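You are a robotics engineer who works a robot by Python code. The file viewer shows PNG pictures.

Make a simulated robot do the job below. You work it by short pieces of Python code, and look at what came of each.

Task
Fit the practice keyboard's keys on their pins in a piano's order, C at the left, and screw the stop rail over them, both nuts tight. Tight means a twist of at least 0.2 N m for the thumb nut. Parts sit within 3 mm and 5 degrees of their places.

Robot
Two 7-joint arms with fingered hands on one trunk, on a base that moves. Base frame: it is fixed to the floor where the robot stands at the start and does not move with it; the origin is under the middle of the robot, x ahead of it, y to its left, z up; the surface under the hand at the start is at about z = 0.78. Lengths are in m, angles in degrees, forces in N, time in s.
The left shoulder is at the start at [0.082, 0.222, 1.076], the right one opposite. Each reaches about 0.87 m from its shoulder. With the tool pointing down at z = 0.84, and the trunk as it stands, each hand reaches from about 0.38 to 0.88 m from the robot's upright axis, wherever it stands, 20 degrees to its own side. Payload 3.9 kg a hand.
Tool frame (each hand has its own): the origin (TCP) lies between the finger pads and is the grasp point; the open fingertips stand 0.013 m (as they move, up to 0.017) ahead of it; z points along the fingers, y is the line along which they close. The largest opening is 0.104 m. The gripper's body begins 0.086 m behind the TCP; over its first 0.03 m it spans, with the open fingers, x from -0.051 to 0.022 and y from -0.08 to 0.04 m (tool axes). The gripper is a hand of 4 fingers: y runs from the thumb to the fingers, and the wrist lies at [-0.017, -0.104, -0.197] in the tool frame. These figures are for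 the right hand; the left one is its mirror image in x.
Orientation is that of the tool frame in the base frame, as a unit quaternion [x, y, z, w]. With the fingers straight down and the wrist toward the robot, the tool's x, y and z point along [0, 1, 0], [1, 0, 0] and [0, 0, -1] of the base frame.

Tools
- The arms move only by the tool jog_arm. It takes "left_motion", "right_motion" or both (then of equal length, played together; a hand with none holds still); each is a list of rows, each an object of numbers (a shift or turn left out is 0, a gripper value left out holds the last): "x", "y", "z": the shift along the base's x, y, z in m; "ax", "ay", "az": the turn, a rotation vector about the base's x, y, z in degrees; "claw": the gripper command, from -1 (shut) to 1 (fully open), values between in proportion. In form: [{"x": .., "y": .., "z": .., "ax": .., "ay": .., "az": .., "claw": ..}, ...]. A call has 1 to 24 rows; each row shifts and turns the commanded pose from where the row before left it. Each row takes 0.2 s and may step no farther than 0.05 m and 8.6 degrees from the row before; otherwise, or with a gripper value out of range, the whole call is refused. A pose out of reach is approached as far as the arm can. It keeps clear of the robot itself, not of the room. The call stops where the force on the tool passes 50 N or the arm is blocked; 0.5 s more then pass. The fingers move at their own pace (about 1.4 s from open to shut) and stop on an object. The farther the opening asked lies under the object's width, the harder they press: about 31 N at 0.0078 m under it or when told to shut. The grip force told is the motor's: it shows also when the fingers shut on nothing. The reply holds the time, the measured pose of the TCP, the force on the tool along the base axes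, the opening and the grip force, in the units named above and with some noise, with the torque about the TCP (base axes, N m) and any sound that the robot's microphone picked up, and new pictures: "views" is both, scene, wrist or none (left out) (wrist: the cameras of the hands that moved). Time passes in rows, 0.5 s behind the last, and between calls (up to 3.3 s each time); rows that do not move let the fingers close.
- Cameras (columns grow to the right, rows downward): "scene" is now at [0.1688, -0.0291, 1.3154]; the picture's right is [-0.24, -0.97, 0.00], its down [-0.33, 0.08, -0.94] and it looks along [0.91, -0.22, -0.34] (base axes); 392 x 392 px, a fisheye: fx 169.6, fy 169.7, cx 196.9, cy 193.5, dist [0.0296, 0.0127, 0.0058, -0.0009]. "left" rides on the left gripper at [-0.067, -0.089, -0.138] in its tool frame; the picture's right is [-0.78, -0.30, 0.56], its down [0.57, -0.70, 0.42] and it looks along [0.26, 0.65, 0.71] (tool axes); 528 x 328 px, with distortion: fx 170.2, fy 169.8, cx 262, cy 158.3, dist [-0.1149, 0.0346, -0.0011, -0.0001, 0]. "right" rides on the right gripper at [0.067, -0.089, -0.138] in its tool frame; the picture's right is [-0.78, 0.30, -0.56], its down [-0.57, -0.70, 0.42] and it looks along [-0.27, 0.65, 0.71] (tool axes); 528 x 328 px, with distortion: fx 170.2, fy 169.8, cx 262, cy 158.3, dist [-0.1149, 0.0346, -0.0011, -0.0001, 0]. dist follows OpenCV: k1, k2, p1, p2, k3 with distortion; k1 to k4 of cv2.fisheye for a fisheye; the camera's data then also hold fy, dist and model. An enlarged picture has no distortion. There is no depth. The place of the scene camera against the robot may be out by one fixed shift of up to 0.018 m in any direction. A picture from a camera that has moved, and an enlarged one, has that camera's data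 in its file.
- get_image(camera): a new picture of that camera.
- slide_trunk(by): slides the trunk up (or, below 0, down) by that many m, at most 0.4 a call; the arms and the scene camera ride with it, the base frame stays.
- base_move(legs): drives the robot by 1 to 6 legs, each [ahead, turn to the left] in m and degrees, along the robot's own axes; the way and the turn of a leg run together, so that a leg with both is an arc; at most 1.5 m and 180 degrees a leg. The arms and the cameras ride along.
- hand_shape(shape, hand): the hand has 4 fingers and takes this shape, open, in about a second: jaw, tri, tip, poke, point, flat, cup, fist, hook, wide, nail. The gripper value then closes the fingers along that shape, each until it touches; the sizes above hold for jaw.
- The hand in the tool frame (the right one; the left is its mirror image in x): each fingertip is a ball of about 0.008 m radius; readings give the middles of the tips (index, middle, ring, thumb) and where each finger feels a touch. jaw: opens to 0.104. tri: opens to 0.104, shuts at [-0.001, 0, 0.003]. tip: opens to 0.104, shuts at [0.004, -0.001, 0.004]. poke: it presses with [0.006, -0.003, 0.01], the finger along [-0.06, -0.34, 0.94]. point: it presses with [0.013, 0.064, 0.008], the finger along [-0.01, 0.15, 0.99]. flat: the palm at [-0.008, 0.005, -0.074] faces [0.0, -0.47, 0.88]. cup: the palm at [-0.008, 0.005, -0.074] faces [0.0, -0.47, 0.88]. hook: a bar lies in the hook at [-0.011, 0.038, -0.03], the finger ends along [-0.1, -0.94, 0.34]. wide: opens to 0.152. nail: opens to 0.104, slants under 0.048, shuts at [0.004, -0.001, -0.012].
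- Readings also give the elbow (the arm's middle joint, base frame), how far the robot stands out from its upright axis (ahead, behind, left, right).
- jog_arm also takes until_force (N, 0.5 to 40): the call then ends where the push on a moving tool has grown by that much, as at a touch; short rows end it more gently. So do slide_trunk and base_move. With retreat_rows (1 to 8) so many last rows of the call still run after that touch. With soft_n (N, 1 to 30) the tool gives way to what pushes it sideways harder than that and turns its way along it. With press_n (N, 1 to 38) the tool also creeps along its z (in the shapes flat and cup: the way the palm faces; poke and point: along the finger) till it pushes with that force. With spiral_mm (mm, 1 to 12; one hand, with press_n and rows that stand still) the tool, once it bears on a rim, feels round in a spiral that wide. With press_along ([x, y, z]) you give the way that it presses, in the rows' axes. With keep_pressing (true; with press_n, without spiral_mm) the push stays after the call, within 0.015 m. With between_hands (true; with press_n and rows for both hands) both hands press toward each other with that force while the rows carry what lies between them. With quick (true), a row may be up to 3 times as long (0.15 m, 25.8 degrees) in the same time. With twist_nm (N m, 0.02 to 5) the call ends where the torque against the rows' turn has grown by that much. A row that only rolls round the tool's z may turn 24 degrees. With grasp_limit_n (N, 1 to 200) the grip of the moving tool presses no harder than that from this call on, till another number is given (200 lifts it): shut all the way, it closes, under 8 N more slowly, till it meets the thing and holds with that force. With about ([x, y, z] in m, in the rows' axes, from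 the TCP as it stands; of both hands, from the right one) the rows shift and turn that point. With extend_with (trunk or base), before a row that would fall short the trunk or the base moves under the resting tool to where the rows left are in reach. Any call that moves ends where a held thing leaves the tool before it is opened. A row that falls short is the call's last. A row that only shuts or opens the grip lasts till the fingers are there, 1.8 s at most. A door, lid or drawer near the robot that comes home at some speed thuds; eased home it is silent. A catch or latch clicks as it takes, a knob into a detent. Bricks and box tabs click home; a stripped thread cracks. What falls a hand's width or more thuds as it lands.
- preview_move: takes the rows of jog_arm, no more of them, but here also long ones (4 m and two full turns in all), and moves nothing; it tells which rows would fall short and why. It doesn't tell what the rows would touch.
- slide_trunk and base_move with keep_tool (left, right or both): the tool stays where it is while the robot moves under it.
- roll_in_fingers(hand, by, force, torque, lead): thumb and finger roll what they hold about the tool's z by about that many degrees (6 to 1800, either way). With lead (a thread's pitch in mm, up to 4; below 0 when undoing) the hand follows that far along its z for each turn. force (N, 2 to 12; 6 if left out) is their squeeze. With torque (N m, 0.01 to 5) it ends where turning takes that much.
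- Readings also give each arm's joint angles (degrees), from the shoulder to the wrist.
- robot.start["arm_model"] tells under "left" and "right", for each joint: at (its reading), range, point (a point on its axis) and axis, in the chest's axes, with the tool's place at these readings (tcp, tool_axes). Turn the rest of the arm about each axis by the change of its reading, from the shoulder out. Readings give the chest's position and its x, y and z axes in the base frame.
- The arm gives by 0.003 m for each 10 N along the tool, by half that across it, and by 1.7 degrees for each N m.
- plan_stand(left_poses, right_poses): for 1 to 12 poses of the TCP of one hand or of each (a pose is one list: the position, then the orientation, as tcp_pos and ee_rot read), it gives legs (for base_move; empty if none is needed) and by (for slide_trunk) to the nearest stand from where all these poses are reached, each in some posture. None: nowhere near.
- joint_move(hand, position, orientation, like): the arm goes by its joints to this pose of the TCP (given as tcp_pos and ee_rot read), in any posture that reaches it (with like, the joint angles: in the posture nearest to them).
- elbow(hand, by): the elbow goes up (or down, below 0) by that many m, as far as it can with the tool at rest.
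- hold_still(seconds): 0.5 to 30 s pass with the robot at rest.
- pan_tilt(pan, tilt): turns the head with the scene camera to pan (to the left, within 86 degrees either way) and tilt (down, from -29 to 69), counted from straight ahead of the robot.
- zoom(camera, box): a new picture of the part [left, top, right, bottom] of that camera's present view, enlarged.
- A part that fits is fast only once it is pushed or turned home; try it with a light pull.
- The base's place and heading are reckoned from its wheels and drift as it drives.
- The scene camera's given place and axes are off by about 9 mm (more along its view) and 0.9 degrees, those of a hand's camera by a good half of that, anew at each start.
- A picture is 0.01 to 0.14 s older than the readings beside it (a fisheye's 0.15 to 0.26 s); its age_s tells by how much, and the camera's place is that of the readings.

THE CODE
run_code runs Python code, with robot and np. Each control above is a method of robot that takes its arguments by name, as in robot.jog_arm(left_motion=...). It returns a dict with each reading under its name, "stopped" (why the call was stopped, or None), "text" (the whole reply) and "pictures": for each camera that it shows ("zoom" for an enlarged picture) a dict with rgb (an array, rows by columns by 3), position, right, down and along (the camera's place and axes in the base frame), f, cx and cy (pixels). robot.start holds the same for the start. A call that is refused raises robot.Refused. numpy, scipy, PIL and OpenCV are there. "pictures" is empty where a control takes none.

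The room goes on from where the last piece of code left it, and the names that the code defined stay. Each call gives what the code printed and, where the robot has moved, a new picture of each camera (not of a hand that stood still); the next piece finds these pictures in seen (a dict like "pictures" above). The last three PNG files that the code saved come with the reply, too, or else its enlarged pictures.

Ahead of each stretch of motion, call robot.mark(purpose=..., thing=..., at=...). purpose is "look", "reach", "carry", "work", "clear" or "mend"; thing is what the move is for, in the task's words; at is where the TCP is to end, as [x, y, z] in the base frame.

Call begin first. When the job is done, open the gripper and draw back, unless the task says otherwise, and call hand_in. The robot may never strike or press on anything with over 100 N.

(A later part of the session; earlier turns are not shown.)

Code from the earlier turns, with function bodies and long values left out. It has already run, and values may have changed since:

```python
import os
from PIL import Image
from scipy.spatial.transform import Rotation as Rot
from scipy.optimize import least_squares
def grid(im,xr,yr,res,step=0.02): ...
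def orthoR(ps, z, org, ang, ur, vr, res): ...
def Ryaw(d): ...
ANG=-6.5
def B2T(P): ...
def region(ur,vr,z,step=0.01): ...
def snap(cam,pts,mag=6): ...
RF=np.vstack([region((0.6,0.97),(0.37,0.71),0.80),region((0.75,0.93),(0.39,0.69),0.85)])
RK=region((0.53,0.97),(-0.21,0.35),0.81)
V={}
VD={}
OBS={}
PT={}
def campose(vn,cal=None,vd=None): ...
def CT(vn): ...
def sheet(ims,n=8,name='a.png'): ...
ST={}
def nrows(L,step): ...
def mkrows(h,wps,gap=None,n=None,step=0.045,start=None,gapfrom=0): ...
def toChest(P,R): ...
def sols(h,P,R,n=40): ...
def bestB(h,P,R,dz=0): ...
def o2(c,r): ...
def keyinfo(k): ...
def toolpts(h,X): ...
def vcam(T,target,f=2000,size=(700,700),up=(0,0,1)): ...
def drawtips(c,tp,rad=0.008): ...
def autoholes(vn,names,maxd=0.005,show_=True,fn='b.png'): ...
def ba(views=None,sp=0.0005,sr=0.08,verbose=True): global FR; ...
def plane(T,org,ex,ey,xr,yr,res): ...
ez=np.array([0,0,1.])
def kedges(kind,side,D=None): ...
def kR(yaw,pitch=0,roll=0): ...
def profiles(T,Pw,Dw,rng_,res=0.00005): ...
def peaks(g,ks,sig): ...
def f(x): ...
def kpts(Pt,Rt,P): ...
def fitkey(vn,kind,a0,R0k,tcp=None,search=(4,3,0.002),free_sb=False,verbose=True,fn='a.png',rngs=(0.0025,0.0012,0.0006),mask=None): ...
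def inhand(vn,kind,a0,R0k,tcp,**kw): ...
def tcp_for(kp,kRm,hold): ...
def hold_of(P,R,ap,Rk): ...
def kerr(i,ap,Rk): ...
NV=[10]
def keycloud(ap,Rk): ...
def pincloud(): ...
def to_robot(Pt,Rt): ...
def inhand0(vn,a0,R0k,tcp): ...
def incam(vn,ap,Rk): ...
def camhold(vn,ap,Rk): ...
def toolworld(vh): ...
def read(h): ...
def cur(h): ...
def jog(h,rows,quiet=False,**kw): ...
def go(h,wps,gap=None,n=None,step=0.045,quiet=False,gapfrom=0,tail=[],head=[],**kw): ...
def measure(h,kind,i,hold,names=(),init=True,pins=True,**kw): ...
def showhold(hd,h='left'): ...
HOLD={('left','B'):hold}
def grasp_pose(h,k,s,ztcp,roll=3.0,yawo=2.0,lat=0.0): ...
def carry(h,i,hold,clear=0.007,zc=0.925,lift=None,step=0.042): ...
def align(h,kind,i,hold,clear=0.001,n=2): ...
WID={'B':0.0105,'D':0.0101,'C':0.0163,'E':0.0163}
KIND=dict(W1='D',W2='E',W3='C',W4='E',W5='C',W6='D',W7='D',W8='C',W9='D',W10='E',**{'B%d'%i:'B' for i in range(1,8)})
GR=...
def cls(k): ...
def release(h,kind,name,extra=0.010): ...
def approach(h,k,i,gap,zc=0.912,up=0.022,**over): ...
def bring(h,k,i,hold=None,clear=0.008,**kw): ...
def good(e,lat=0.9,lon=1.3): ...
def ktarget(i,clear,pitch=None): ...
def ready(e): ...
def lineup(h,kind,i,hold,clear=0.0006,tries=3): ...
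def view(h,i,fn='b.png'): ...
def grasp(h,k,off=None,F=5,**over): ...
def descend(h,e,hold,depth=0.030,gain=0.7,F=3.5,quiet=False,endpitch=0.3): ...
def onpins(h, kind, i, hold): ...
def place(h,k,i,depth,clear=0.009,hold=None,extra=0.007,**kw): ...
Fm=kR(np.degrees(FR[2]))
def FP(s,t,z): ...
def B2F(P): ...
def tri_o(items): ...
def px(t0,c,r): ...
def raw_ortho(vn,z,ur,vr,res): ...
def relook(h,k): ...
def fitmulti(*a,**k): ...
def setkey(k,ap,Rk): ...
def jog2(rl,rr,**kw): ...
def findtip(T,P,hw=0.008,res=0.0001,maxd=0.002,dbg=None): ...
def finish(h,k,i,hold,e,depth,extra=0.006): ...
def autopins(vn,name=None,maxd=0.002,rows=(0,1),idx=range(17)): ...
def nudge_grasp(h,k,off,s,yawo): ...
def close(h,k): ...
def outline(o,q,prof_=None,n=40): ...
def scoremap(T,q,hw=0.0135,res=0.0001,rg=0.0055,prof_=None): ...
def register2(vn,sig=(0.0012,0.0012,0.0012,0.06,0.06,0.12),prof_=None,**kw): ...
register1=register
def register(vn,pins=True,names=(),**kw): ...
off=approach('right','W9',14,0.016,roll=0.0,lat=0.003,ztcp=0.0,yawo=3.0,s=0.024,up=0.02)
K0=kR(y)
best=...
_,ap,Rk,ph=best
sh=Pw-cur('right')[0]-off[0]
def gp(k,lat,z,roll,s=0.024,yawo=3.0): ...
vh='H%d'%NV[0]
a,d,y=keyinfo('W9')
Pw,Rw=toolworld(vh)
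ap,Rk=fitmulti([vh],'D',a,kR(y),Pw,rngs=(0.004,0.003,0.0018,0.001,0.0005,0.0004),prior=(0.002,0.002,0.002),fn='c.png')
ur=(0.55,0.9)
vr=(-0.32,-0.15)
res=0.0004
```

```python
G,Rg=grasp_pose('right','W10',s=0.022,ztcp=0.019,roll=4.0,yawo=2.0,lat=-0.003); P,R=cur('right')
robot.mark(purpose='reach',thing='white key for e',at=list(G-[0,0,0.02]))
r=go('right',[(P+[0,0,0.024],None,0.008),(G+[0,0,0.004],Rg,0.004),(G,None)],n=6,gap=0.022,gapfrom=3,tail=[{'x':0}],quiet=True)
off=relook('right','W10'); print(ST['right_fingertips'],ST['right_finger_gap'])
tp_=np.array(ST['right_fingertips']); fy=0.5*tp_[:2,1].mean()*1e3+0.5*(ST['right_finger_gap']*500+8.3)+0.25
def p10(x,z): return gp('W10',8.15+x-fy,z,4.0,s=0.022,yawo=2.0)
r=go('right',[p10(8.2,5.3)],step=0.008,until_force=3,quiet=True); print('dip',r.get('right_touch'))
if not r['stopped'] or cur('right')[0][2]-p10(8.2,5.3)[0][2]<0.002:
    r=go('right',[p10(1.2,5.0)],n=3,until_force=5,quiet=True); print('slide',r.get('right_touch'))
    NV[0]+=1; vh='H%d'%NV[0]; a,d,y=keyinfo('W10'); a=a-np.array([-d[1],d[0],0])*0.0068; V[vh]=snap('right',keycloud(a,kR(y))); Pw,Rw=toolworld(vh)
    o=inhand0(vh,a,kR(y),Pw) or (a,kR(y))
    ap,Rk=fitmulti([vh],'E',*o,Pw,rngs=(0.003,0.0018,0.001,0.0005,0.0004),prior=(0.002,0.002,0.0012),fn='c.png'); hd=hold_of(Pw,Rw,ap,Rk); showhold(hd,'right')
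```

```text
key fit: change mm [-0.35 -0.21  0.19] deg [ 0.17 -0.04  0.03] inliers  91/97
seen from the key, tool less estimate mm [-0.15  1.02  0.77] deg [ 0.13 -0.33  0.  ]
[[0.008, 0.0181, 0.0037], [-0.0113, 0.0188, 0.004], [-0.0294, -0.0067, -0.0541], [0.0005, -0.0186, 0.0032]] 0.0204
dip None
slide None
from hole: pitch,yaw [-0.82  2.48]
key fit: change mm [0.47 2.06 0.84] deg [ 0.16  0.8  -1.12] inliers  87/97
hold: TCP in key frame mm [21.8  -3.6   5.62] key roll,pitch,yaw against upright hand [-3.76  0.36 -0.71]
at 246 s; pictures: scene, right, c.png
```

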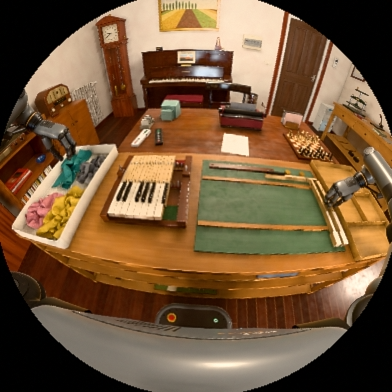

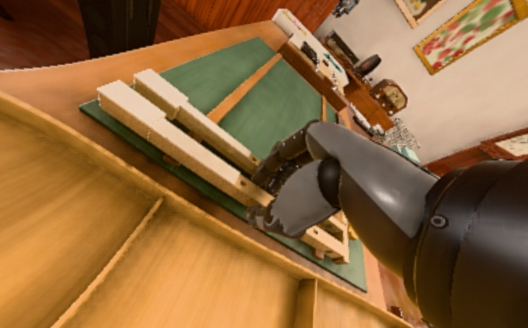

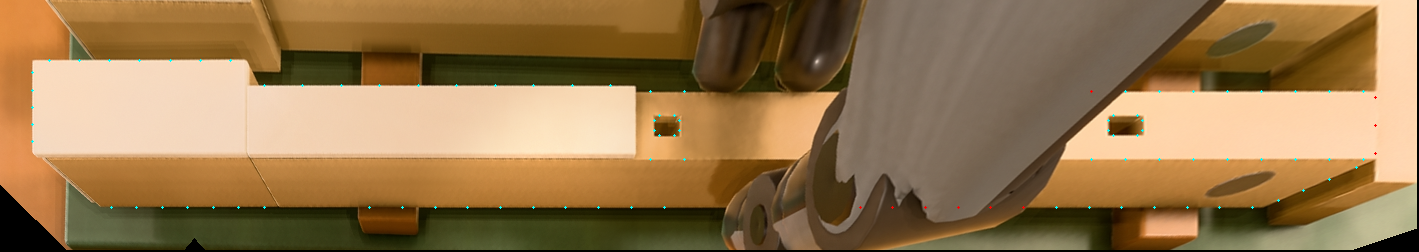

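```python
P,R=cur('right'); lv=kR(keyinfo('W10')[2])[:,1]
r=go('right',[(P+lv*0.0014-[0,0,0.002],None,0.001),(P+lv*0.0015-[0,0,0.0063],None)],n=3,until_force=4,quiet=True); print(r.get('right_touch'))
if not r['stopped'] or P[2]-cur('right')[0][2]>0.0045:
    close('right','W10')
    h0=HOLD[('right','W')]; h0=(h0[0]+h0[1]@[0.002,0,0],h0[1]@kR(1.0,0))
    hold,e=bring('right','W10',16,clear=0.010,hold=h0)
    hold,e,ok=lineup('right','E',16,hold); print(ok); showhold(hold,'right')
```

```text
estimate reset; off by [-2.2  2.3  2.7]
[None, [-0.0109, 0.0342, 0.0025], None, None]
closed: gap 0.012 [[0.0081, 0.0082, 0.0043], [-0.0117, 0.0081, 0.0032], None, [0.0001, -0.0081, 0.0038]]
right uvz [0.7919 0.4125 0.8704] yaw 87.50 tilt [-2.26  2.52] F [0.3, 1.2, -1.9] T [0.0, -0.04, 0.02] gap 0.0121 grip 18.3 q [80.0, 30.5, -64.9, 73.0, 109.7, -64.6, -41.0]
clock: 252.3 | right_touch: [[0.0083, 0.0083, 0.0043], [-0.0108, 0.0083, 0.0041], -, [-0.0004, -0.0082, 0.0029]] | right joints allow a turn about the tool's z of: [180.0, -30.0]
H95 outlines front/rear [6, 0] of 6 median mm 0.11 shift [-0.12 -0.15  0.99] [ 0.01 -0.    0.03]
tool less estimate mm [ 2.01 -1.14 -1.65] deg [-0.27  0.15 -0.32]
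from hole: pitch,yaw [1.28 0.74]
key fit: change mm [ 0.98 -0.76 -1.47] deg [-1.76 -0.34  0.96] inliers  86/97
hole mouths less pin tips (along, left, up) mm: a [ 2.69 -3.12 10.33] b [ 2.45 -0.49  5.17] roll,pitch,yaw [-1.99  2.66  1.42]
hold: TCP in key frame mm [20.89  0.12  0.09] key roll,pitch,yaw against upright hand [-4.07  0.17 -0.81]
H96 outlines front/rear [5, 0] of 5 median mm 0.11 shift [-0.68  0.43  1.03] [0.01 0.   0.06]
tool less estimate mm [-0.02 -0.3   0.3 ] deg [0.19 0.2  0.04]
from hole: pitch,yaw [-0.08 -0.18]
key fit: change mm [-0.02  0.01 -0.01] deg [-0.03  0.07  0.11] inliers  85/95
hole mouths less pin tips (along, left, up) mm: a [ 0.01 -0.23  4.05] b [-0.13 -0.27  0.56] roll,pitch,yaw [ 0.14  1.81 -0.02]
True
hold: TCP in key frame mm [20.91  0.12  0.1 ] key roll,pitch,yaw against upright hand [-4.1   0.17 -0.88]
at 253 s; pictures: scene, right, a.png
```

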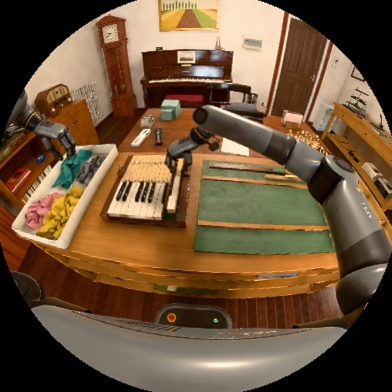

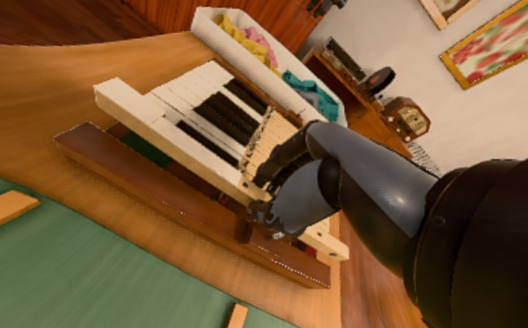

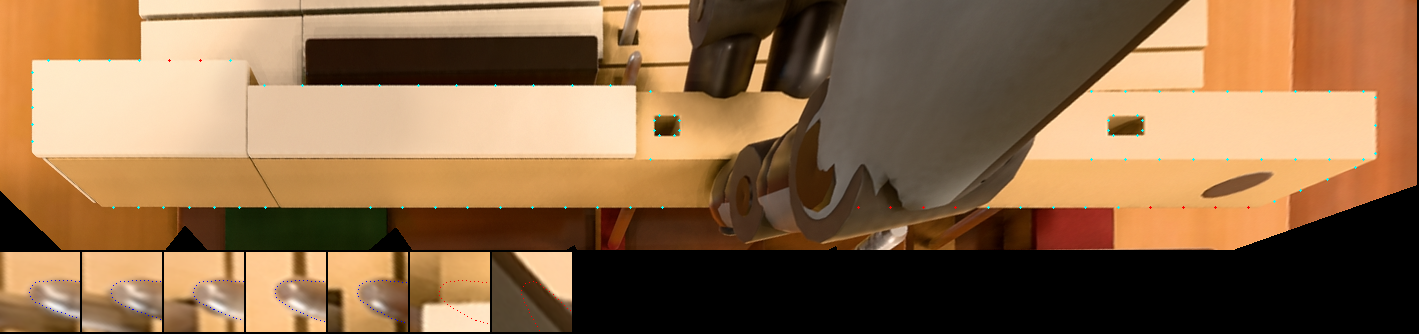

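```python
def crosscheck(h,kind,i,other='left'):
    ap,Rk=measure.K; pts=np.vstack([keycloud(ap,Rk),pincloud()]); NV[0]+=1; vs='S%d'%NV[0]; vo='O%d'%NV[0]
    V[vs]=snap('scene',pts); V[vo]=snap(other,pts)
    dbg=register2(vs,sig=(0.001,0.001,0.001,0.06,0.06,0.15))[:34]
    VD[vo]=np.zeros(6); d2=register1(vo)
    sheet(dbg+[np.zeros((80,80,3),np.uint8)]*(34-len(dbg))+d2,17,'b.png')
    a2,R2=fitmulti([vs,vo],kind,ap,Rk,cur(h)[0],rngs=(0.002,0.0012,0.0007,0.0005),prior=(0.001,0.001,0.001),fn='c.png'); return kerr(i,a2,R2)
e2=crosscheck('right','E',16)
```

```text
S97 outlines front/rear [9, 5] of 21 median mm 0.25 shift [-0.04 -0.33  1.09] [ 0.   -0.05 -0.02]
O97 landmarks front/rear/other [9, 7] 0 of 17 median mm 0.11 shift [-0.11  0.43  0.22] [ 0.   -0.02  0.06]
key fit: change mm [-0.32 -0.23  0.66] deg [-0.4   0.01 -0.02] inliers  65/98 86/95
hole mouths less pin tips (along, left, up) mm: a [-0.29 -0.59  4.72] b [-0.43 -0.67  1.22] roll,pitch,yaw [-0.26  1.82 -0.04]
at 253 s; pictures: b.png, c.png
```

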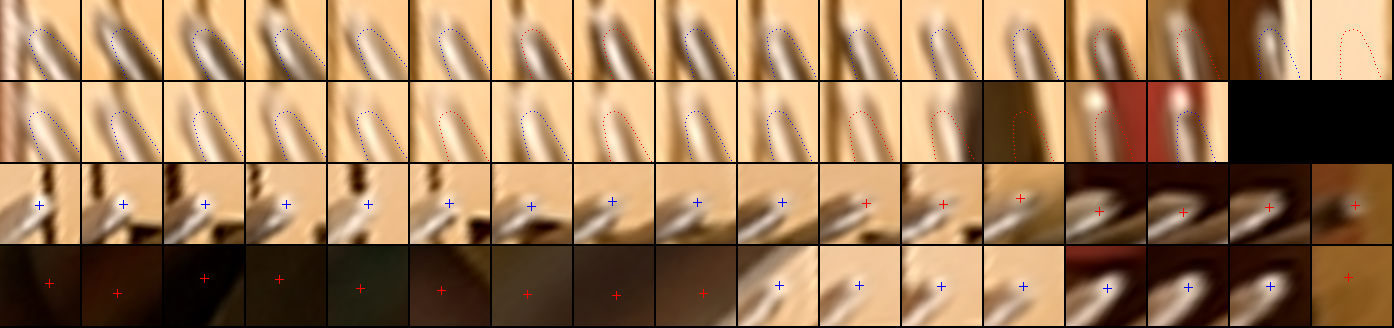

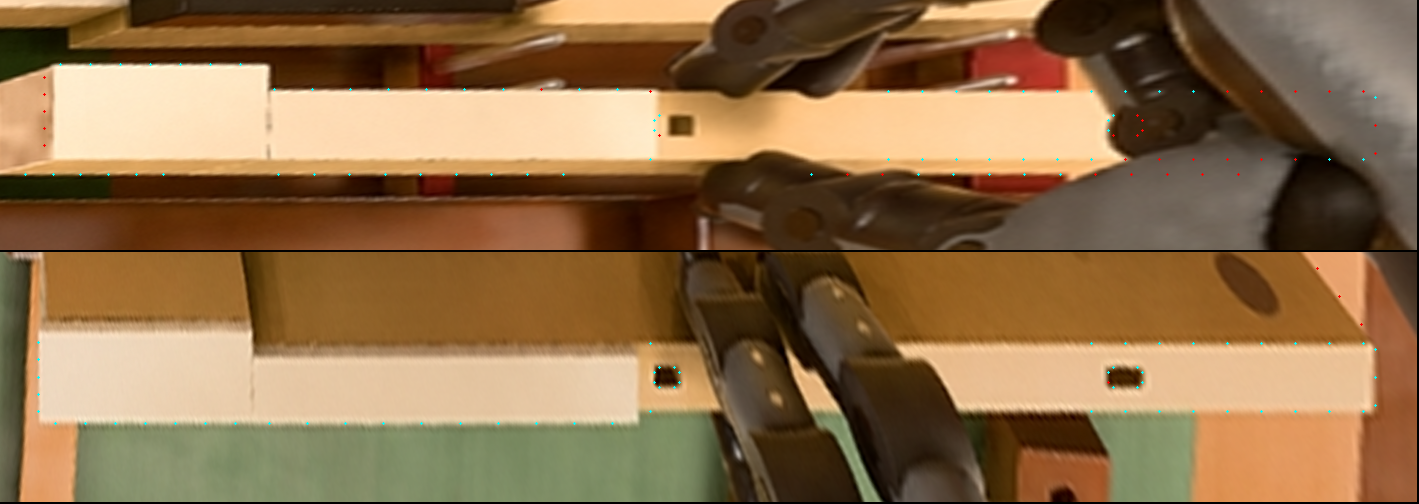

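```python
print(finish('right','W10',16,hold,(e+e2)/2,0.0135,extra=0.005))
```

```text
front hole about 12.9 mm down its pin, of 13.5 asked
H98 outlines front/rear [4, 0] of 5 median mm 0.07 shift [ 0.05 -0.35  0.17] [-0.   -0.    0.03]
tool less estimate mm [-0.19  0.16 -0.51] deg [-0.19  0.04  0.06]
from hole: pitch,yaw [-0.13 -0.05]
key fit: change mm [0.03 0.07 0.03] deg [0.15 0.13 0.07] inliers  61/61
hole mouths less pin tips (along, left, up) mm: a [  0.2    0.24 -14.31] b [  0.12   0.39 -14.92] roll,pitch,yaw [0.1  0.31 0.08]
True
at 256 s; pictures: scene, right, a.png, b.png
```

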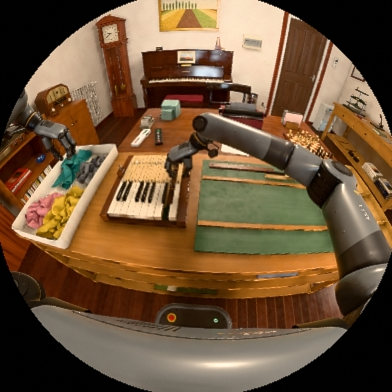

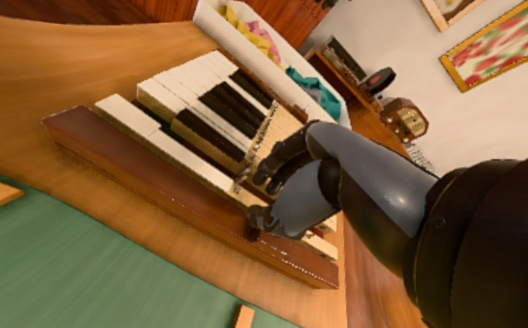

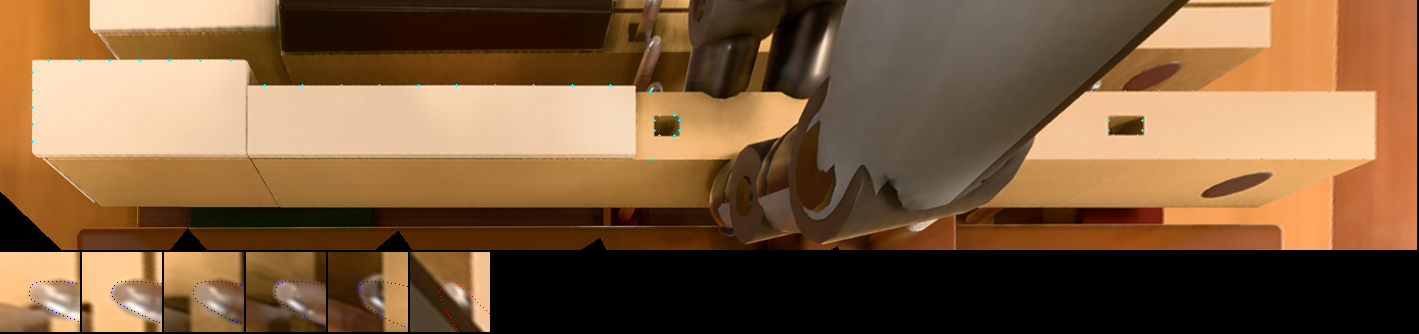

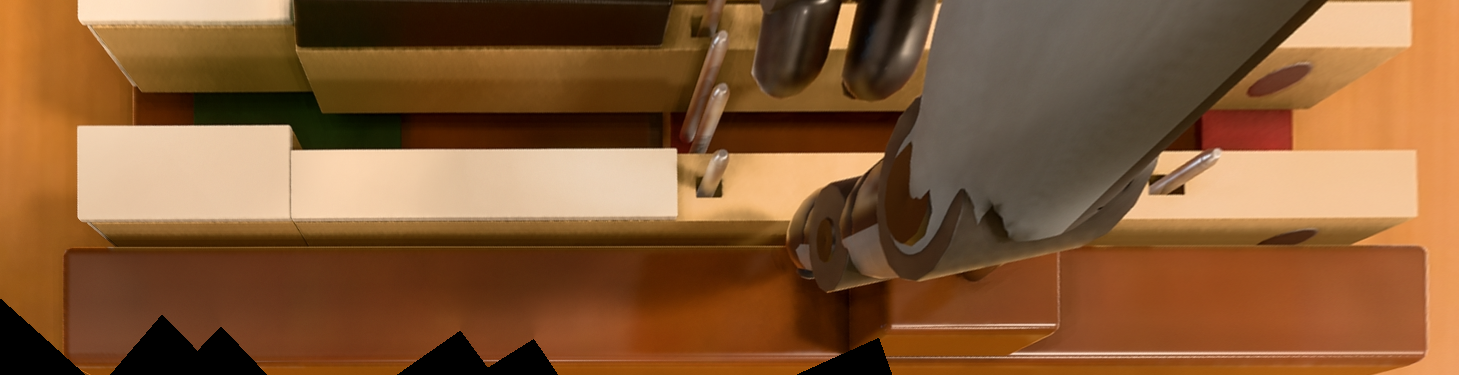

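```python
hN=(HOLD[('right','W')][0]+HOLD[('right','W')][1]@[-0.003,0,0.001],HOLD[('right','W')][1]@kR(-3.5,1.0))
off=approach('right','W9',14,0.020)
grasp('right','W9',off)
hold,e=bring('right','W9',14,clear=0.009,hold=hN)
hold,e,ok=lineup('right','D',14,hold); print(ok); showhold(hold,'right')
```

```text
key fit: change mm [-0.31  1.52 -0.89] deg [ 0.22 -0.08 -0.16] inliers  95/97
seen from the key, tool less estimate mm [ 0.13 -0.55 -0.85] deg [ 0.09 -0.14  0.09]
closed: gap 0.0021 [[0.0076, 0.0037, 0.0038], [-0.0107, 0.0027, 0.0037], None, [-0.0006, -0.0064, 0.0045]]
right uvz [0.7931 0.4413 0.8702] yaw 89.42 tilt [-0.36  4.15] F [-0.1, -0.1, -1.3] T [0.01, -0.01, -0.01] gap 0.0021 grip 18.0 q [82.1, 27.5, -66.0, 70.7, 111.3, -61.9, -43.5]
clock: 267.7 | right_touch: [[0.0087, 0.0039, 0.0031], [-0.0104, 0.003, 0.0029], -, [0.0, -0.0063, 0.0028]] | right joints allow a turn about the tool's z of: [170.0, -30.0]
H101 outlines front/rear [6, 3] of 11 median mm 0.15 shift [-0.4  -0.17 -0.1 ] [ 0.01  0.02 -0.08]
tool less estimate mm [ 0.34  0.23 -0.11] deg [ 0.31 -0.14 -0.24]
from hole: pitch,yaw [-3.54  1.47]
key fit: change mm [0.53 0.49 0.52] deg [1.19 0.73 0.06] inliers  89/97
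hole mouths less pin tips (along, left, up) mm: a [ 1.98  0.7  11.25] b [ 1.84  3.18 13.81] roll,pitch,yaw [ 1.51 -1.32  1.31]
hold: TCP in key frame mm [23.35  1.07 -1.  ] key roll,pitch,yaw against upright hand [-2.98 -1.74 -2.75]
H102 outlines front/rear [7, 1] of 8 median mm 0.11 shift [-0.19  0.13  0.34] [ 0.03  0.01 -0.06]
tool less estimate mm [ 0.94 -0.46 -0.02] deg [-0.02 -0.08  0.44]
from hole: pitch,yaw [-0.17 -0.21]
key fit: change mm [-0.04 -0.01  0.06] deg [-0.09  0.14  0.16] inliers  83/97
hole mouths less pin tips (along, left, up) mm: a [ 1.07 -0.69  3.67] b [0.94 0.07 0.82] roll,pitch,yaw [-0.11  1.48  0.4 ]
True
hold: TCP in key frame mm [23.39  1.08 -1.06] key roll,pitch,yaw against upright hand [-3.07 -1.77 -2.8 ]
at 269 s; pictures: scene, right, c.png, a.png
```

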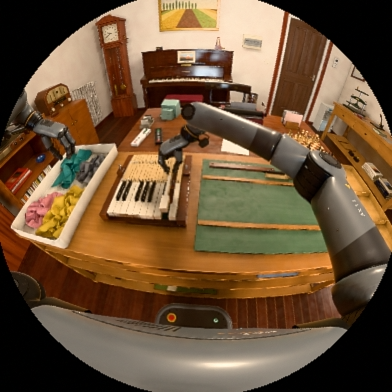

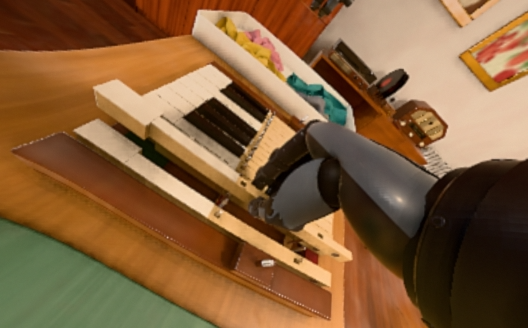

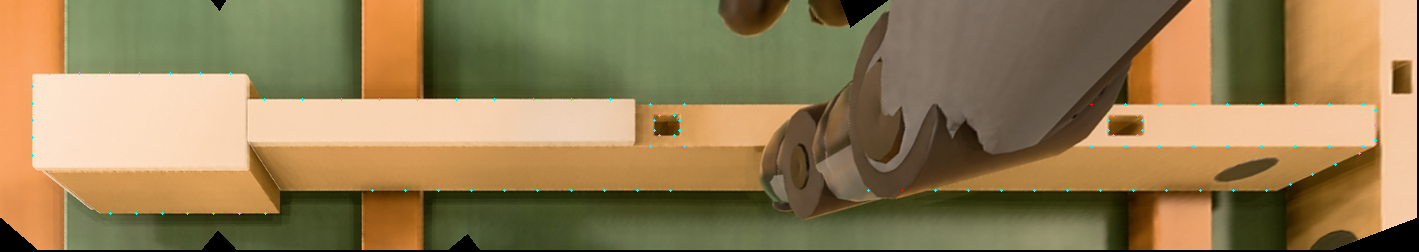

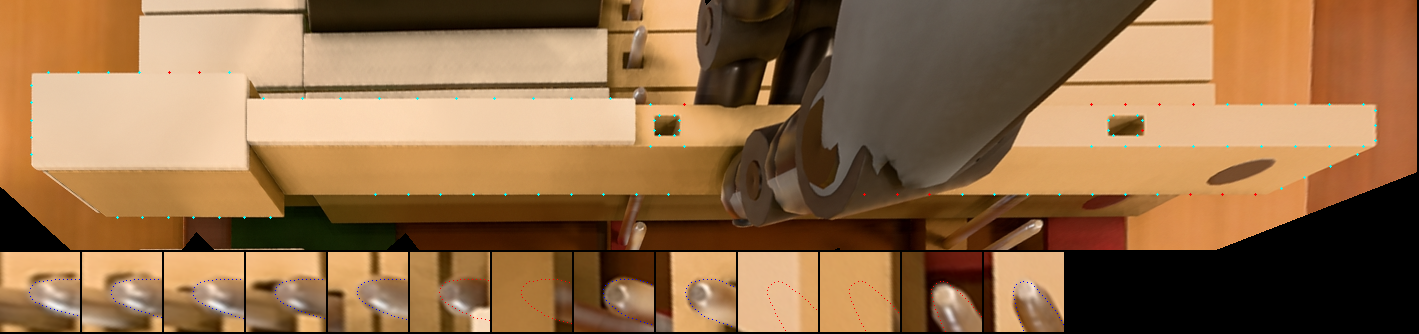

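```python
print(finish('right','W9',14,hold,e,0.0145))
V['S22']=snap('scene',RK)
```

```text
front hole about 14.0 mm down its pin, of 14.5 asked
H103 outlines front/rear [6, 3] of 9 median mm 0.22 shift [-0.59  0.7   0.15] [0.03 0.03 0.03]
tool less estimate mm [-0.9  -0.07 -0.67] deg [ 0.02  0.22 -0.17]
from hole: pitch,yaw [-0.21 -0.17]
key fit: change mm [-0.01 -0.03  0.03] deg [-0.41  0.14  0.17] inliers  58/63
hole mouths less pin tips (along, left, up) mm: a [ -0.44  -0.35 -15.07] b [ -0.53  -0.43 -15.93] roll,pitch,yaw [-0.52  0.44 -0.04]
True
at 272 s; pictures: scene, right, a.png, b.png
```

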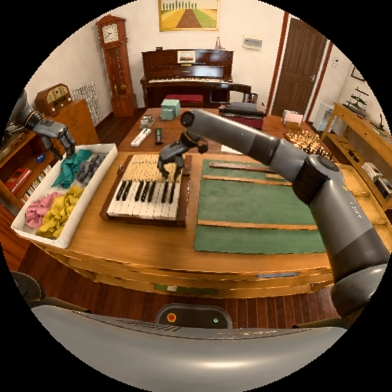

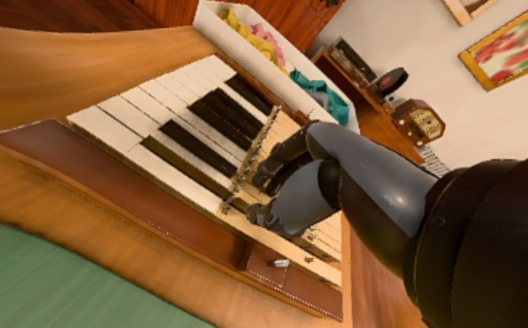

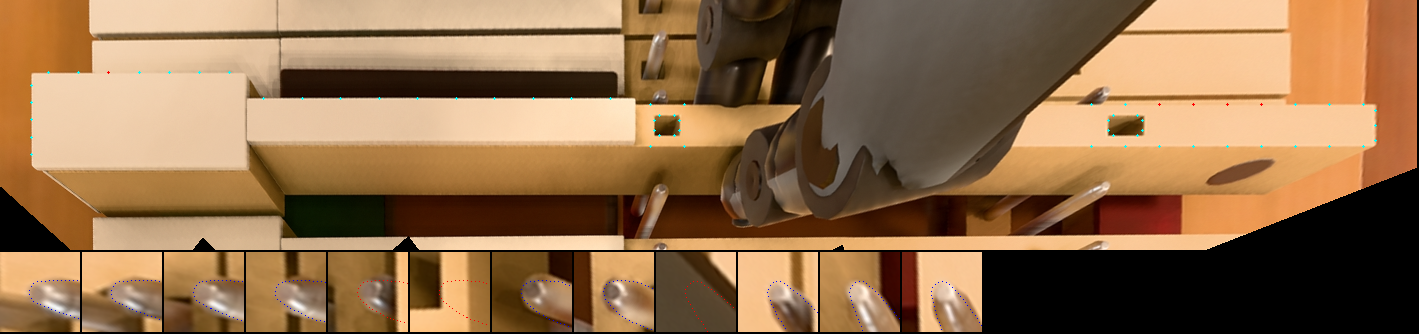

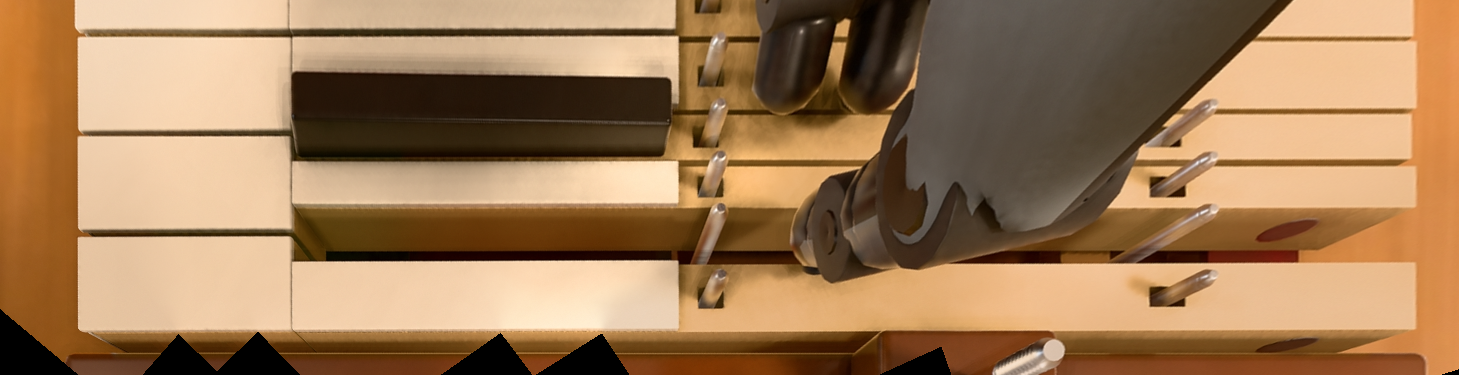

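```python
R_,p_=campose('S2'); dd=R_.T@OBS[('S2','B7a')][0]; PT['B7a']=p_+dd*(PT['B7b'][2]-p_[2])/dd[2]; print(B2T(PT['B7a']),B2T(PT['B7b']),keyinfo('B7')[2])
G,Rg=grasp_pose('right','B7',**GR[('right','B')])
pv=robot.preview_move(right_motion=mkrows('right',[(np.r_[cur('right')[0][:2],0.915],None),(np.r_[G[:2],0.907],Rg),(G,None)],n=24))['text'].split('\n')[0]; print(pv)
if pv.startswith('every'): off=approach('right','B7',15,0.019)
```

```text
[ 0.8786 -0.0449  0.8074] [ 0.8765 -0.1547  0.8074] -97.60718671079516
every row is in reach
key fit: change mm [ 0.47 -0.86  0.13] deg [0.37 0.   0.03] inliers  74/75
seen from the key, tool less estimate mm [ 2.84 -0.44  0.45] deg [-0.02  0.22 -0.16]
at 276 s; pictures: scene, right, c.png
```

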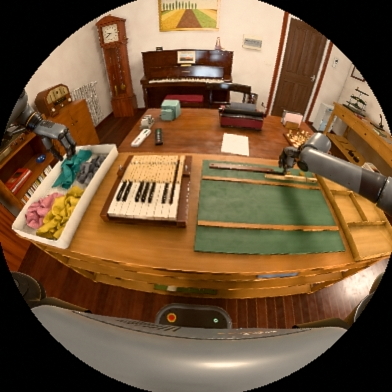

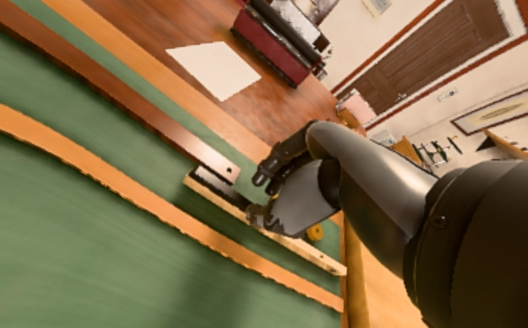

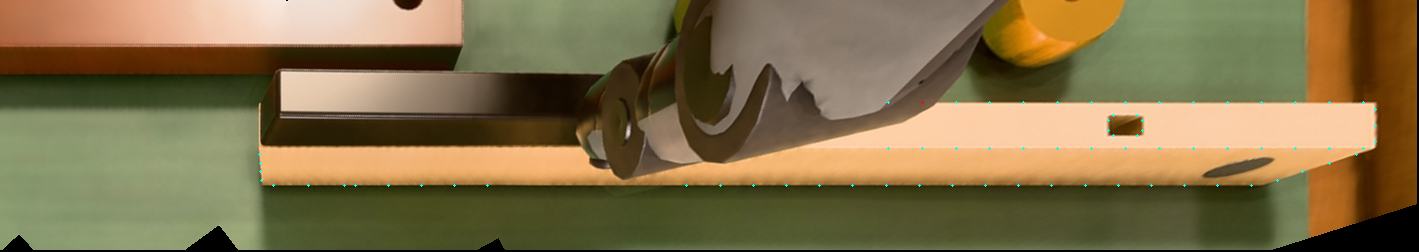

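```python
grasp('right','B7',off)
hold,e=bring('right','B7',15,clear=0.011,step=0.04)
hold,e,ok=lineup('right','B',15,hold); print(ok); showhold(hold,'right')
```

```text
closed: gap 0.007 [[0.0083, 0.0048, 0.0038], [-0.0108, 0.0048, 0.0034], None, [0.0, -0.0065, 0.0025]]
right uvz [0.7444 0.4278 0.8858] yaw 87.70 tilt [1.04 2.51] F [-0.2, 0.0, -0.5] T [0.0, 0.02, 0.04] gap 0.0051 grip 18.4 q [84.3, 38.5, -71.5, 91.2, 109.2, -55.0, -30.9]
clock: 282.5 | right_touch: [[0.0078, 0.0048, 0.0045], [-0.0106, 0.0052, 0.0031], -, [-0.0004, -0.0058, 0.003]] | right joints allow a turn about the tool's z of: [200.0, -70.0]
H106 outlines front/rear [2, 4] of 6 median mm 0.24 shift [-0.97  0.58  1.27] [ 0.02 -0.    0.04]
tool less estimate mm [-0.53  0.08  0.34] deg [-0.28 -0.06  0.01]
from hole: pitch,yaw [-1.24  1.31]
key fit: change mm [-0.32 -0.77  2.36] deg [-0.95  0.87  0.39] inliers  67/74
hole mouths less pin tips (along, left, up) mm: a [-0.39 -0.6  17.01] b [-0.55  2.64 14.78] roll,pitch,yaw [-1.22  1.14  1.7 ]
hold: TCP in key frame mm [-25.18   1.96   9.33] key roll,pitch,yaw against upright hand [-3.47  2.15 -0.92]
H107 outlines front/rear [1, 2] of 4 median mm 0.06 shift [-1.26 -0.15 -0.2 ] [ 0.    0.01 -0.01]
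tool less estimate mm [ 1.26 -0.9  -0.09] deg [ 0.01 -0.28  0.14]
from hole: pitch,yaw [-0.07 -0.21]
key fit: change mm [ 1.43  0.99 -1.64] deg [-0.36 -0.25 -0.06] inliers  67/75
hole mouths less pin tips (along, left, up) mm: a [ 3.06 -0.16  2.18] b [ 2.96 -0.41  0.22] roll,pitch,yaw [-0.33  1.02 -0.13]
H108 outlines front/rear [1, 2] of 5 median mm 0.18 shift [-0.9  -0.65 -0.29] [-0.01  0.01 -0.07]
tool less estimate mm [0.02 0.61 0.64] deg [ 0.23  0.18 -0.33]
from hole: pitch,yaw [ 0.03 -0.05]
key fit: change mm [ 0.03  0.08 -0.04] deg [-0.08  0.01  0.02] inliers  65/74
hole mouths less pin tips (along, left, up) mm: a [0.64 0.57 3.86] b [ 0.5  -0.16  0.53] roll,pitch,yaw [ 0.07  1.73 -0.38]
True
hold: TCP in key frame mm [-26.63   0.88  11.01] key roll,pitch,yaw against upright hand [-3.92  1.88 -1.2 ]
at 284 s; pictures: scene, right, a.png
```

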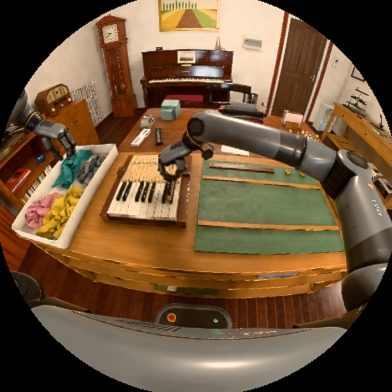

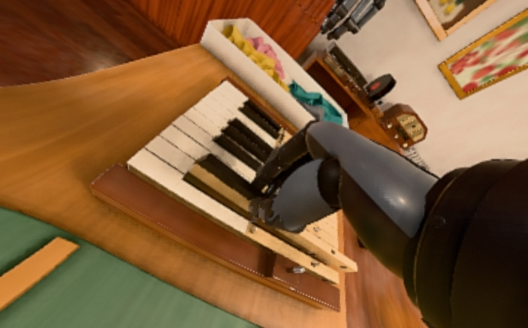

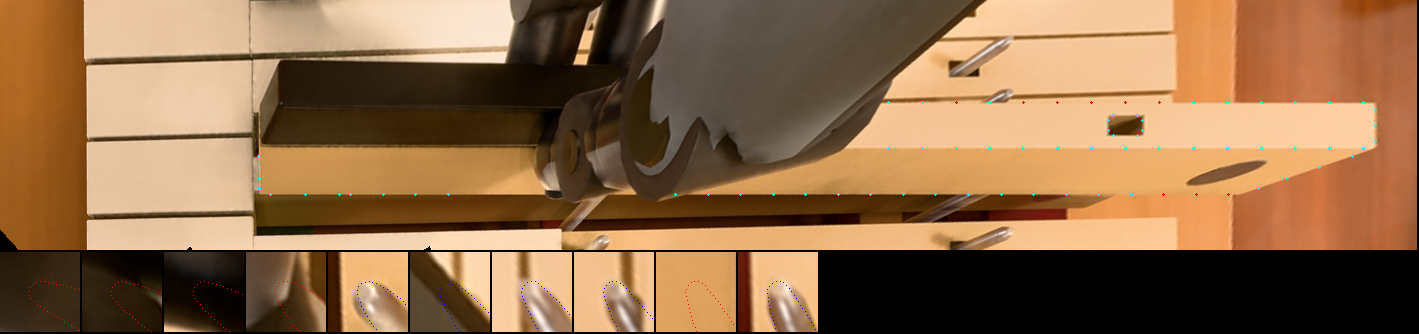

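```python
e2=crosscheck('right','B',15)
if abs(e2-e)[:,:2].max()<1.2: print(finish('right','B7',15,hold,(e+e2)/2,0.019))
```

```text
S109 outlines front/rear [12, 7] of 21 median mm 0.15 shift [ 0.37 -0.19  0.81] [ 0.01 -0.03  0.01]
O109 landmarks front/rear/other [13, 5] 0 of 19 median mm 0.10 shift [0.16 0.36 0.99] [-0.04  0.05 -0.05]
key fit: change mm [-0.49  0.5  -0.24] deg [-1.24 -0.1   0.11] inliers  25/80 72/74
hole mouths less pin tips (along, left, up) mm: a [0.2  0.46 3.71] b [ 0.06 -0.06  0.56] roll,pitch,yaw [-1.17  1.64 -0.25]
front hole about 19.6 mm down its pin, of 19.0 asked
H110 outlines front/rear [0, 5] of 5 median mm 0.17 shift [-0.55  0.18  0.43] [ 0.01 -0.    0.  ]
tool less estimate mm [ 0.01 -0.3  -1.43] deg [-0.03  0.03  0.4 ]
from hole: pitch,yaw [-0.   -0.07]
key fit: change mm [ 0.06  0.05 -0.07] deg [-0.63  0.02  0.05] inliers  37/41
hole mouths less pin tips (along, left, up) mm: a [  0.61  -0.22 -20.43] b [  0.53   0.2  -21.18] roll,pitch,yaw [-0.6   0.39  0.22]
True
at 287 s; pictures: scene, right, c.png, a.png, b.png
```

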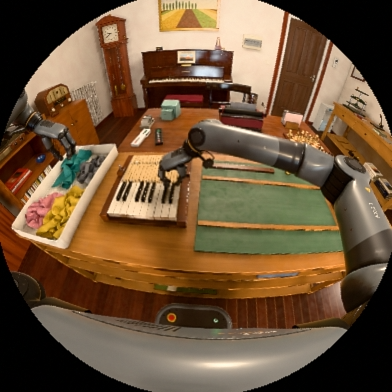

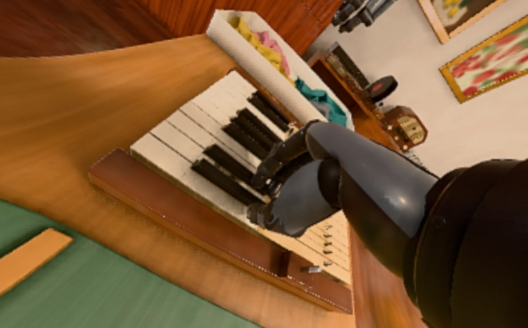

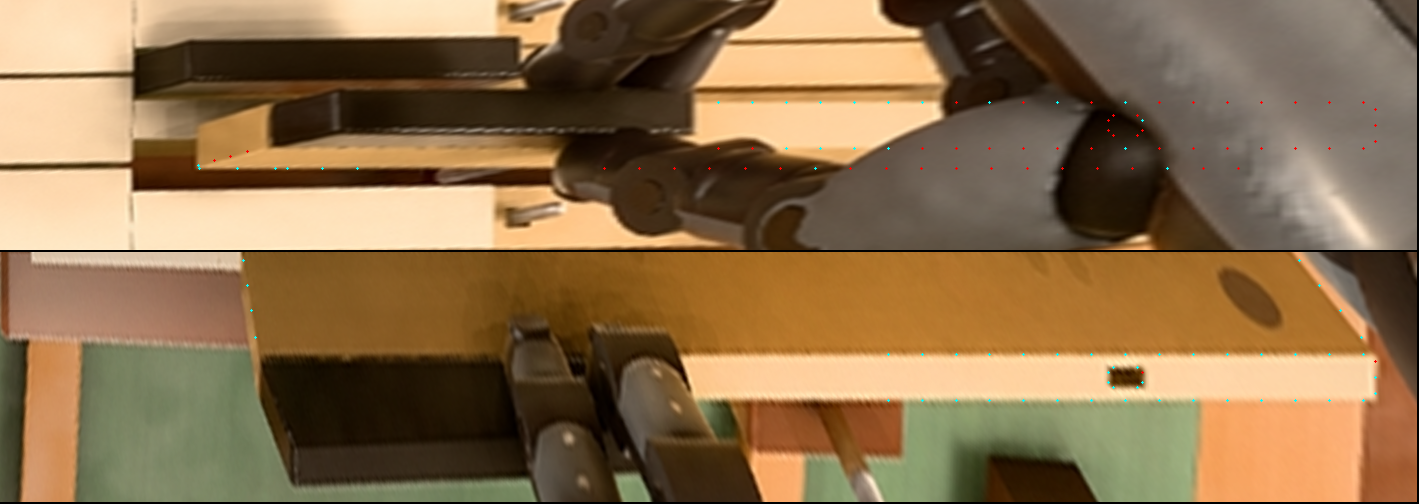

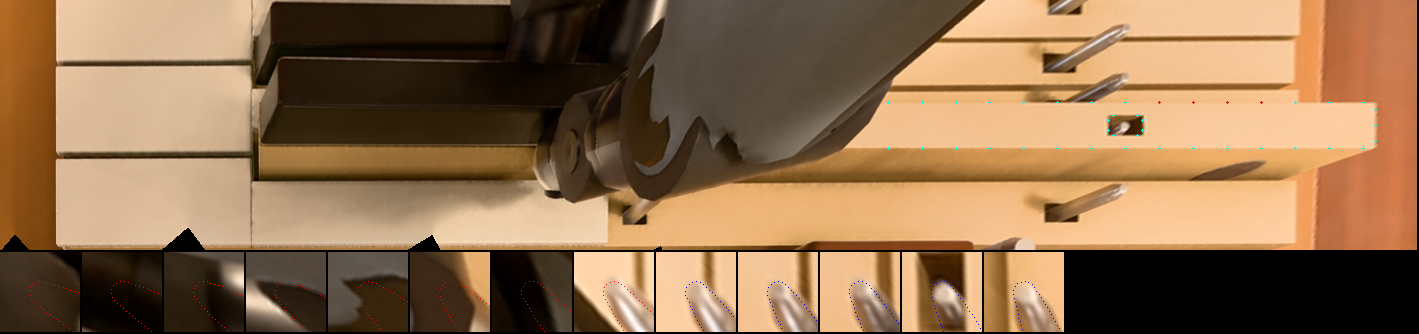

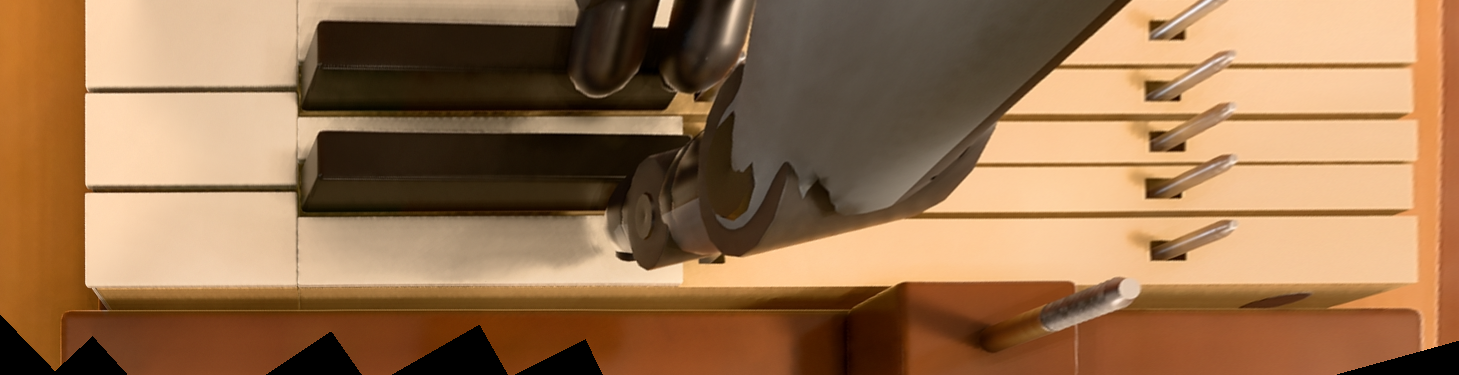

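```python
_ke=kedges
RD=dict(L=148.,W=13.,H=12.,r=3.65)
def kedges(kind,side,D=None):
    if kind!='R': return _ke(kind,side,D)
    D=RD if D is None else D; P=[];Dv=[];W=[];Tp=[]
    def add(a,b,n,wt=1.,top=True):
        a,b=np.array(a,float),np.array(b,float)
        for t in np.linspace(0,1,n): P.append(a+(b-a)*t); Dv.append((b-a)/np.linalg.norm(b-a)); W.append(wt); Tp.append(top)
    L,w,H=D['L'],D['W'],D['H']
    for sg in (1,-1):
        add((-L+4,sg*w,0),(L-4,sg*w,0),30); add((sg*L,-w+3,0),(sg*L,w-3,0),5,1.5)
        for th in np.linspace(0,2*np.pi,12,endpoint=False): P.append(np.array([sg*135+D['r']*np.cos(th),D['r']*np.sin(th),0])); Dv.append(np.array([-np.sin(th),np.cos(th),0])); W.append(2.); Tp.append(True)
    add((-L+4,side*w,-H),(L-4,side*w,-H),30,1.,False)
    return np.array(P)*1e-3,np.array(Dv),np.array(W),np.array(Tp)
rc=(PT['railL']+PT['railR'])/2; dd=PT['railR']-PT['railL']; ry=np.degrees(np.arctan2(dd[1],dd[0])); Rr=kR(ry); print(B2T(rc),ry)
for it,rg in enumerate((0.003,0.0012)):
    data=[]
    for vn in ('L1','R1','L2','S2','H62'):
        if vn=='H62': register1(vn,pins=False,names=['railL','railR','nut1','nut2'])
        T=CT(vn); side=1 if np.dot(T[0]['position']-rc,Rr[:,1])>0 else -1
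        P,Dv,W,Tp=kedges('R',side); Pw=P@Rr.T+rc; N,ks,g,valid=profiles(T,Pw,Dv@Rr.T,rg); kk,ok=peaks(g,ks,rg*0.6); ok&=valid
        if vn!='H62': ok&=Tp
        data.append((side,N[ok],(Pw+N*kk[:,None])[ok],ok))
    def f(x): return np.concatenate([((kedges('R',side,dict(zip(RD,x)))[0][ok]@Rr.T+rc-Q)*N).sum(1)*1e3 for side,N,Q,ok in data])
    s=least_squares(f,list(RD.values()),loss='cauchy',f_scale=0.2); RD=dict(zip(RD,[float(v) for v in s.x])); print(RD,np.median(abs(s.fun)))
sheet([plane(CT('H62'),rc,Rr[:,0],Rr[:,1],(-0.16,0.16),(-0.03,0.025),0.00022),plane(CT('H62'),rc-Rr[:,1]*RD['W']*1e-3,Rr[:,0],ez,(-0.16,0.16),(-0.02,0.01),0.00022)],1,'a.png')
Gr=rc+[0,0,0.001]; Rg=Ryaw(ry+90+1.5); Pp=FP(0.055,0,0.853)
print(robot.preview_move(right_motion=mkrows('right',[(np.r_[cur('right')[0][:2],0.915],None),(np.r_[Gr[:2],0.90],Rg),(Gr,None)],n=24))['text'].split('\n')[0])
print(robot.preview_move(right_motion=mkrows('right',[(np.r_[cur('right')[0][:2],0.915],None),(np.r_[Gr[:2],0.90],Rg),(np.r_[Pp[:2],0.91],Ryaw(-3)),(Pp,None)],n=24))['text'].split('\n')[0])
print(bestB('right',Pp,Ryaw(-3)))
```

```text
[0.9198 0.1507 0.7995] -97.70148794864272
H62 landmarks front/rear/other [0, 0] 3 of 4 median mm 0.02 shift [1.21 2.21 0.55] [ 0.01 -0.02  0.01]
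{'L': 148.54600174321166, 'W': 12.861293722642896, 'H': 11.140249748555334, 'r': 3.6976032455259134} 0.14044817177542504
H62 landmarks front/rear/other [0, 0] 3 of 4 median mm 0.02 shift [1.21 2.21 0.55] [ 0.01 -0.02  0.01]
{'L': 148.55053975054065, 'W': 12.873490682549013, 'H': 11.086483991105858, 'r': 3.7069621079991943} 0.14012869258808938
every row is in reach
every row is in reach
(array([ 94,   9, -88,  68,  59, -69,  85]), 0.0, 31)
at 287 s; pictures: scene, a.png
```

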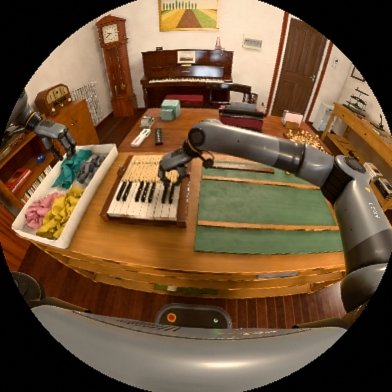

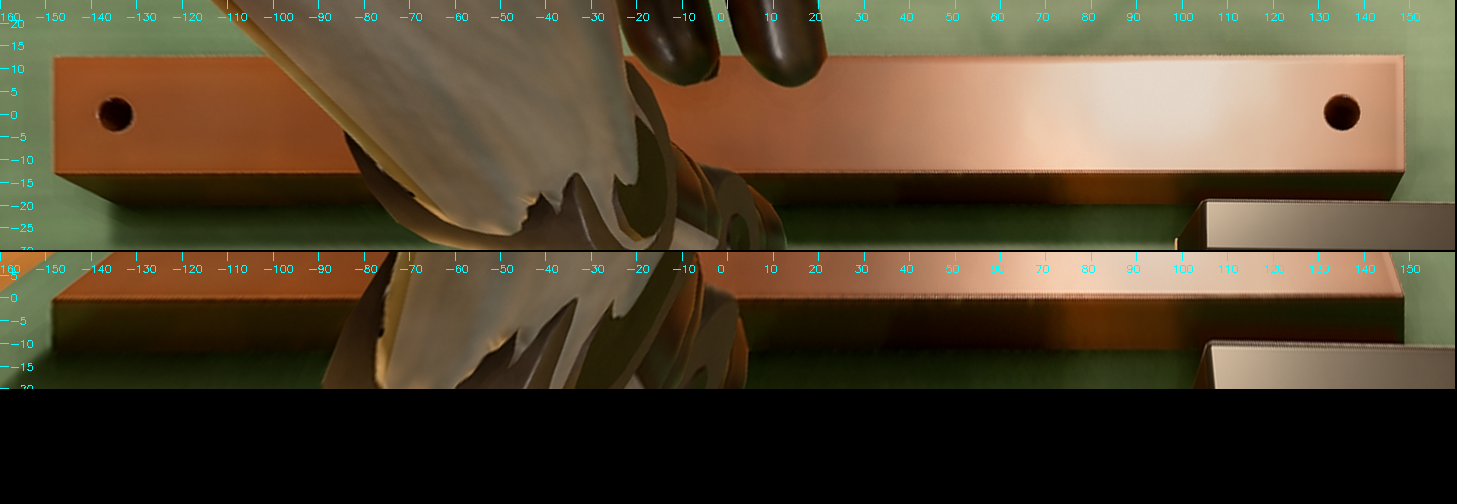

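```python
RD['H']=11.4
PT['Ra']=rc.copy(); PT['Rb']=rc+Rr[:,0]*0.11; KIND['R']='R'; WID['R']=0.026
GRr=dict(s=0.001,ztcp=0.0009,roll=1.0,yawo=1.5,lat=0.0005)
G,Rg=grasp_pose('right','R',**GRr); P,R=cur('right')
robot.mark(purpose='reach',thing='stop rail',at=list(G))
mid=G+(P-G)*0.08; mid[2]=0.895
r=go('right',[(np.r_[P[:2],0.918],None,0.03),(mid,Rg,0.045),(G+[0,0,0.02],None)],step=0.042,gap=0.037,gapfrom=3,tail=[{'x':0}])
off=relook('right','R'); print(ST['right_fingertips'])
V['S23']=snap('scene',RF); V['O23']=snap('left',RF)
sheet([plane(CT(vn),FP(0.01,0,0.829),-Fm[:,1],Fm[:,0],(-0.16,0.16),(-0.175,0.175),0.0004) for vn in ('S23','O23')],2,'a.png')
```

```text
right uvz [0.9203 0.1497 0.8205] yaw -6.20 tilt [ 0.99 -0.13] F [-1.2, -0.1, 0.3] T [0.0, -0.01, -0.03] gap 0.0355 grip 0.0 q [79.4, 55.9, -89.1, 87.1, 57.7, -49.0, 65.1]
clock: 291.2 | right joints allow a turn about the tool's z of: [90.0, -80.0]
key fit: change mm [ 0.49 -0.61 -0.8 ] deg [-0.02  0.01  0.12] inliers  92/99
seen from the key, tool less estimate mm [1.13 0.14 1.01] deg [-0.09 -0.02 -0.33]
[[0.0085, 0.0261, 0.0042], [-0.0107, 0.0263, 0.0044], [-0.0302, -0.0067, -0.0541], [-0.0012, -0.0272, 0.0032]]
at 291 s; pictures: scene, right, c.png, a.png
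```

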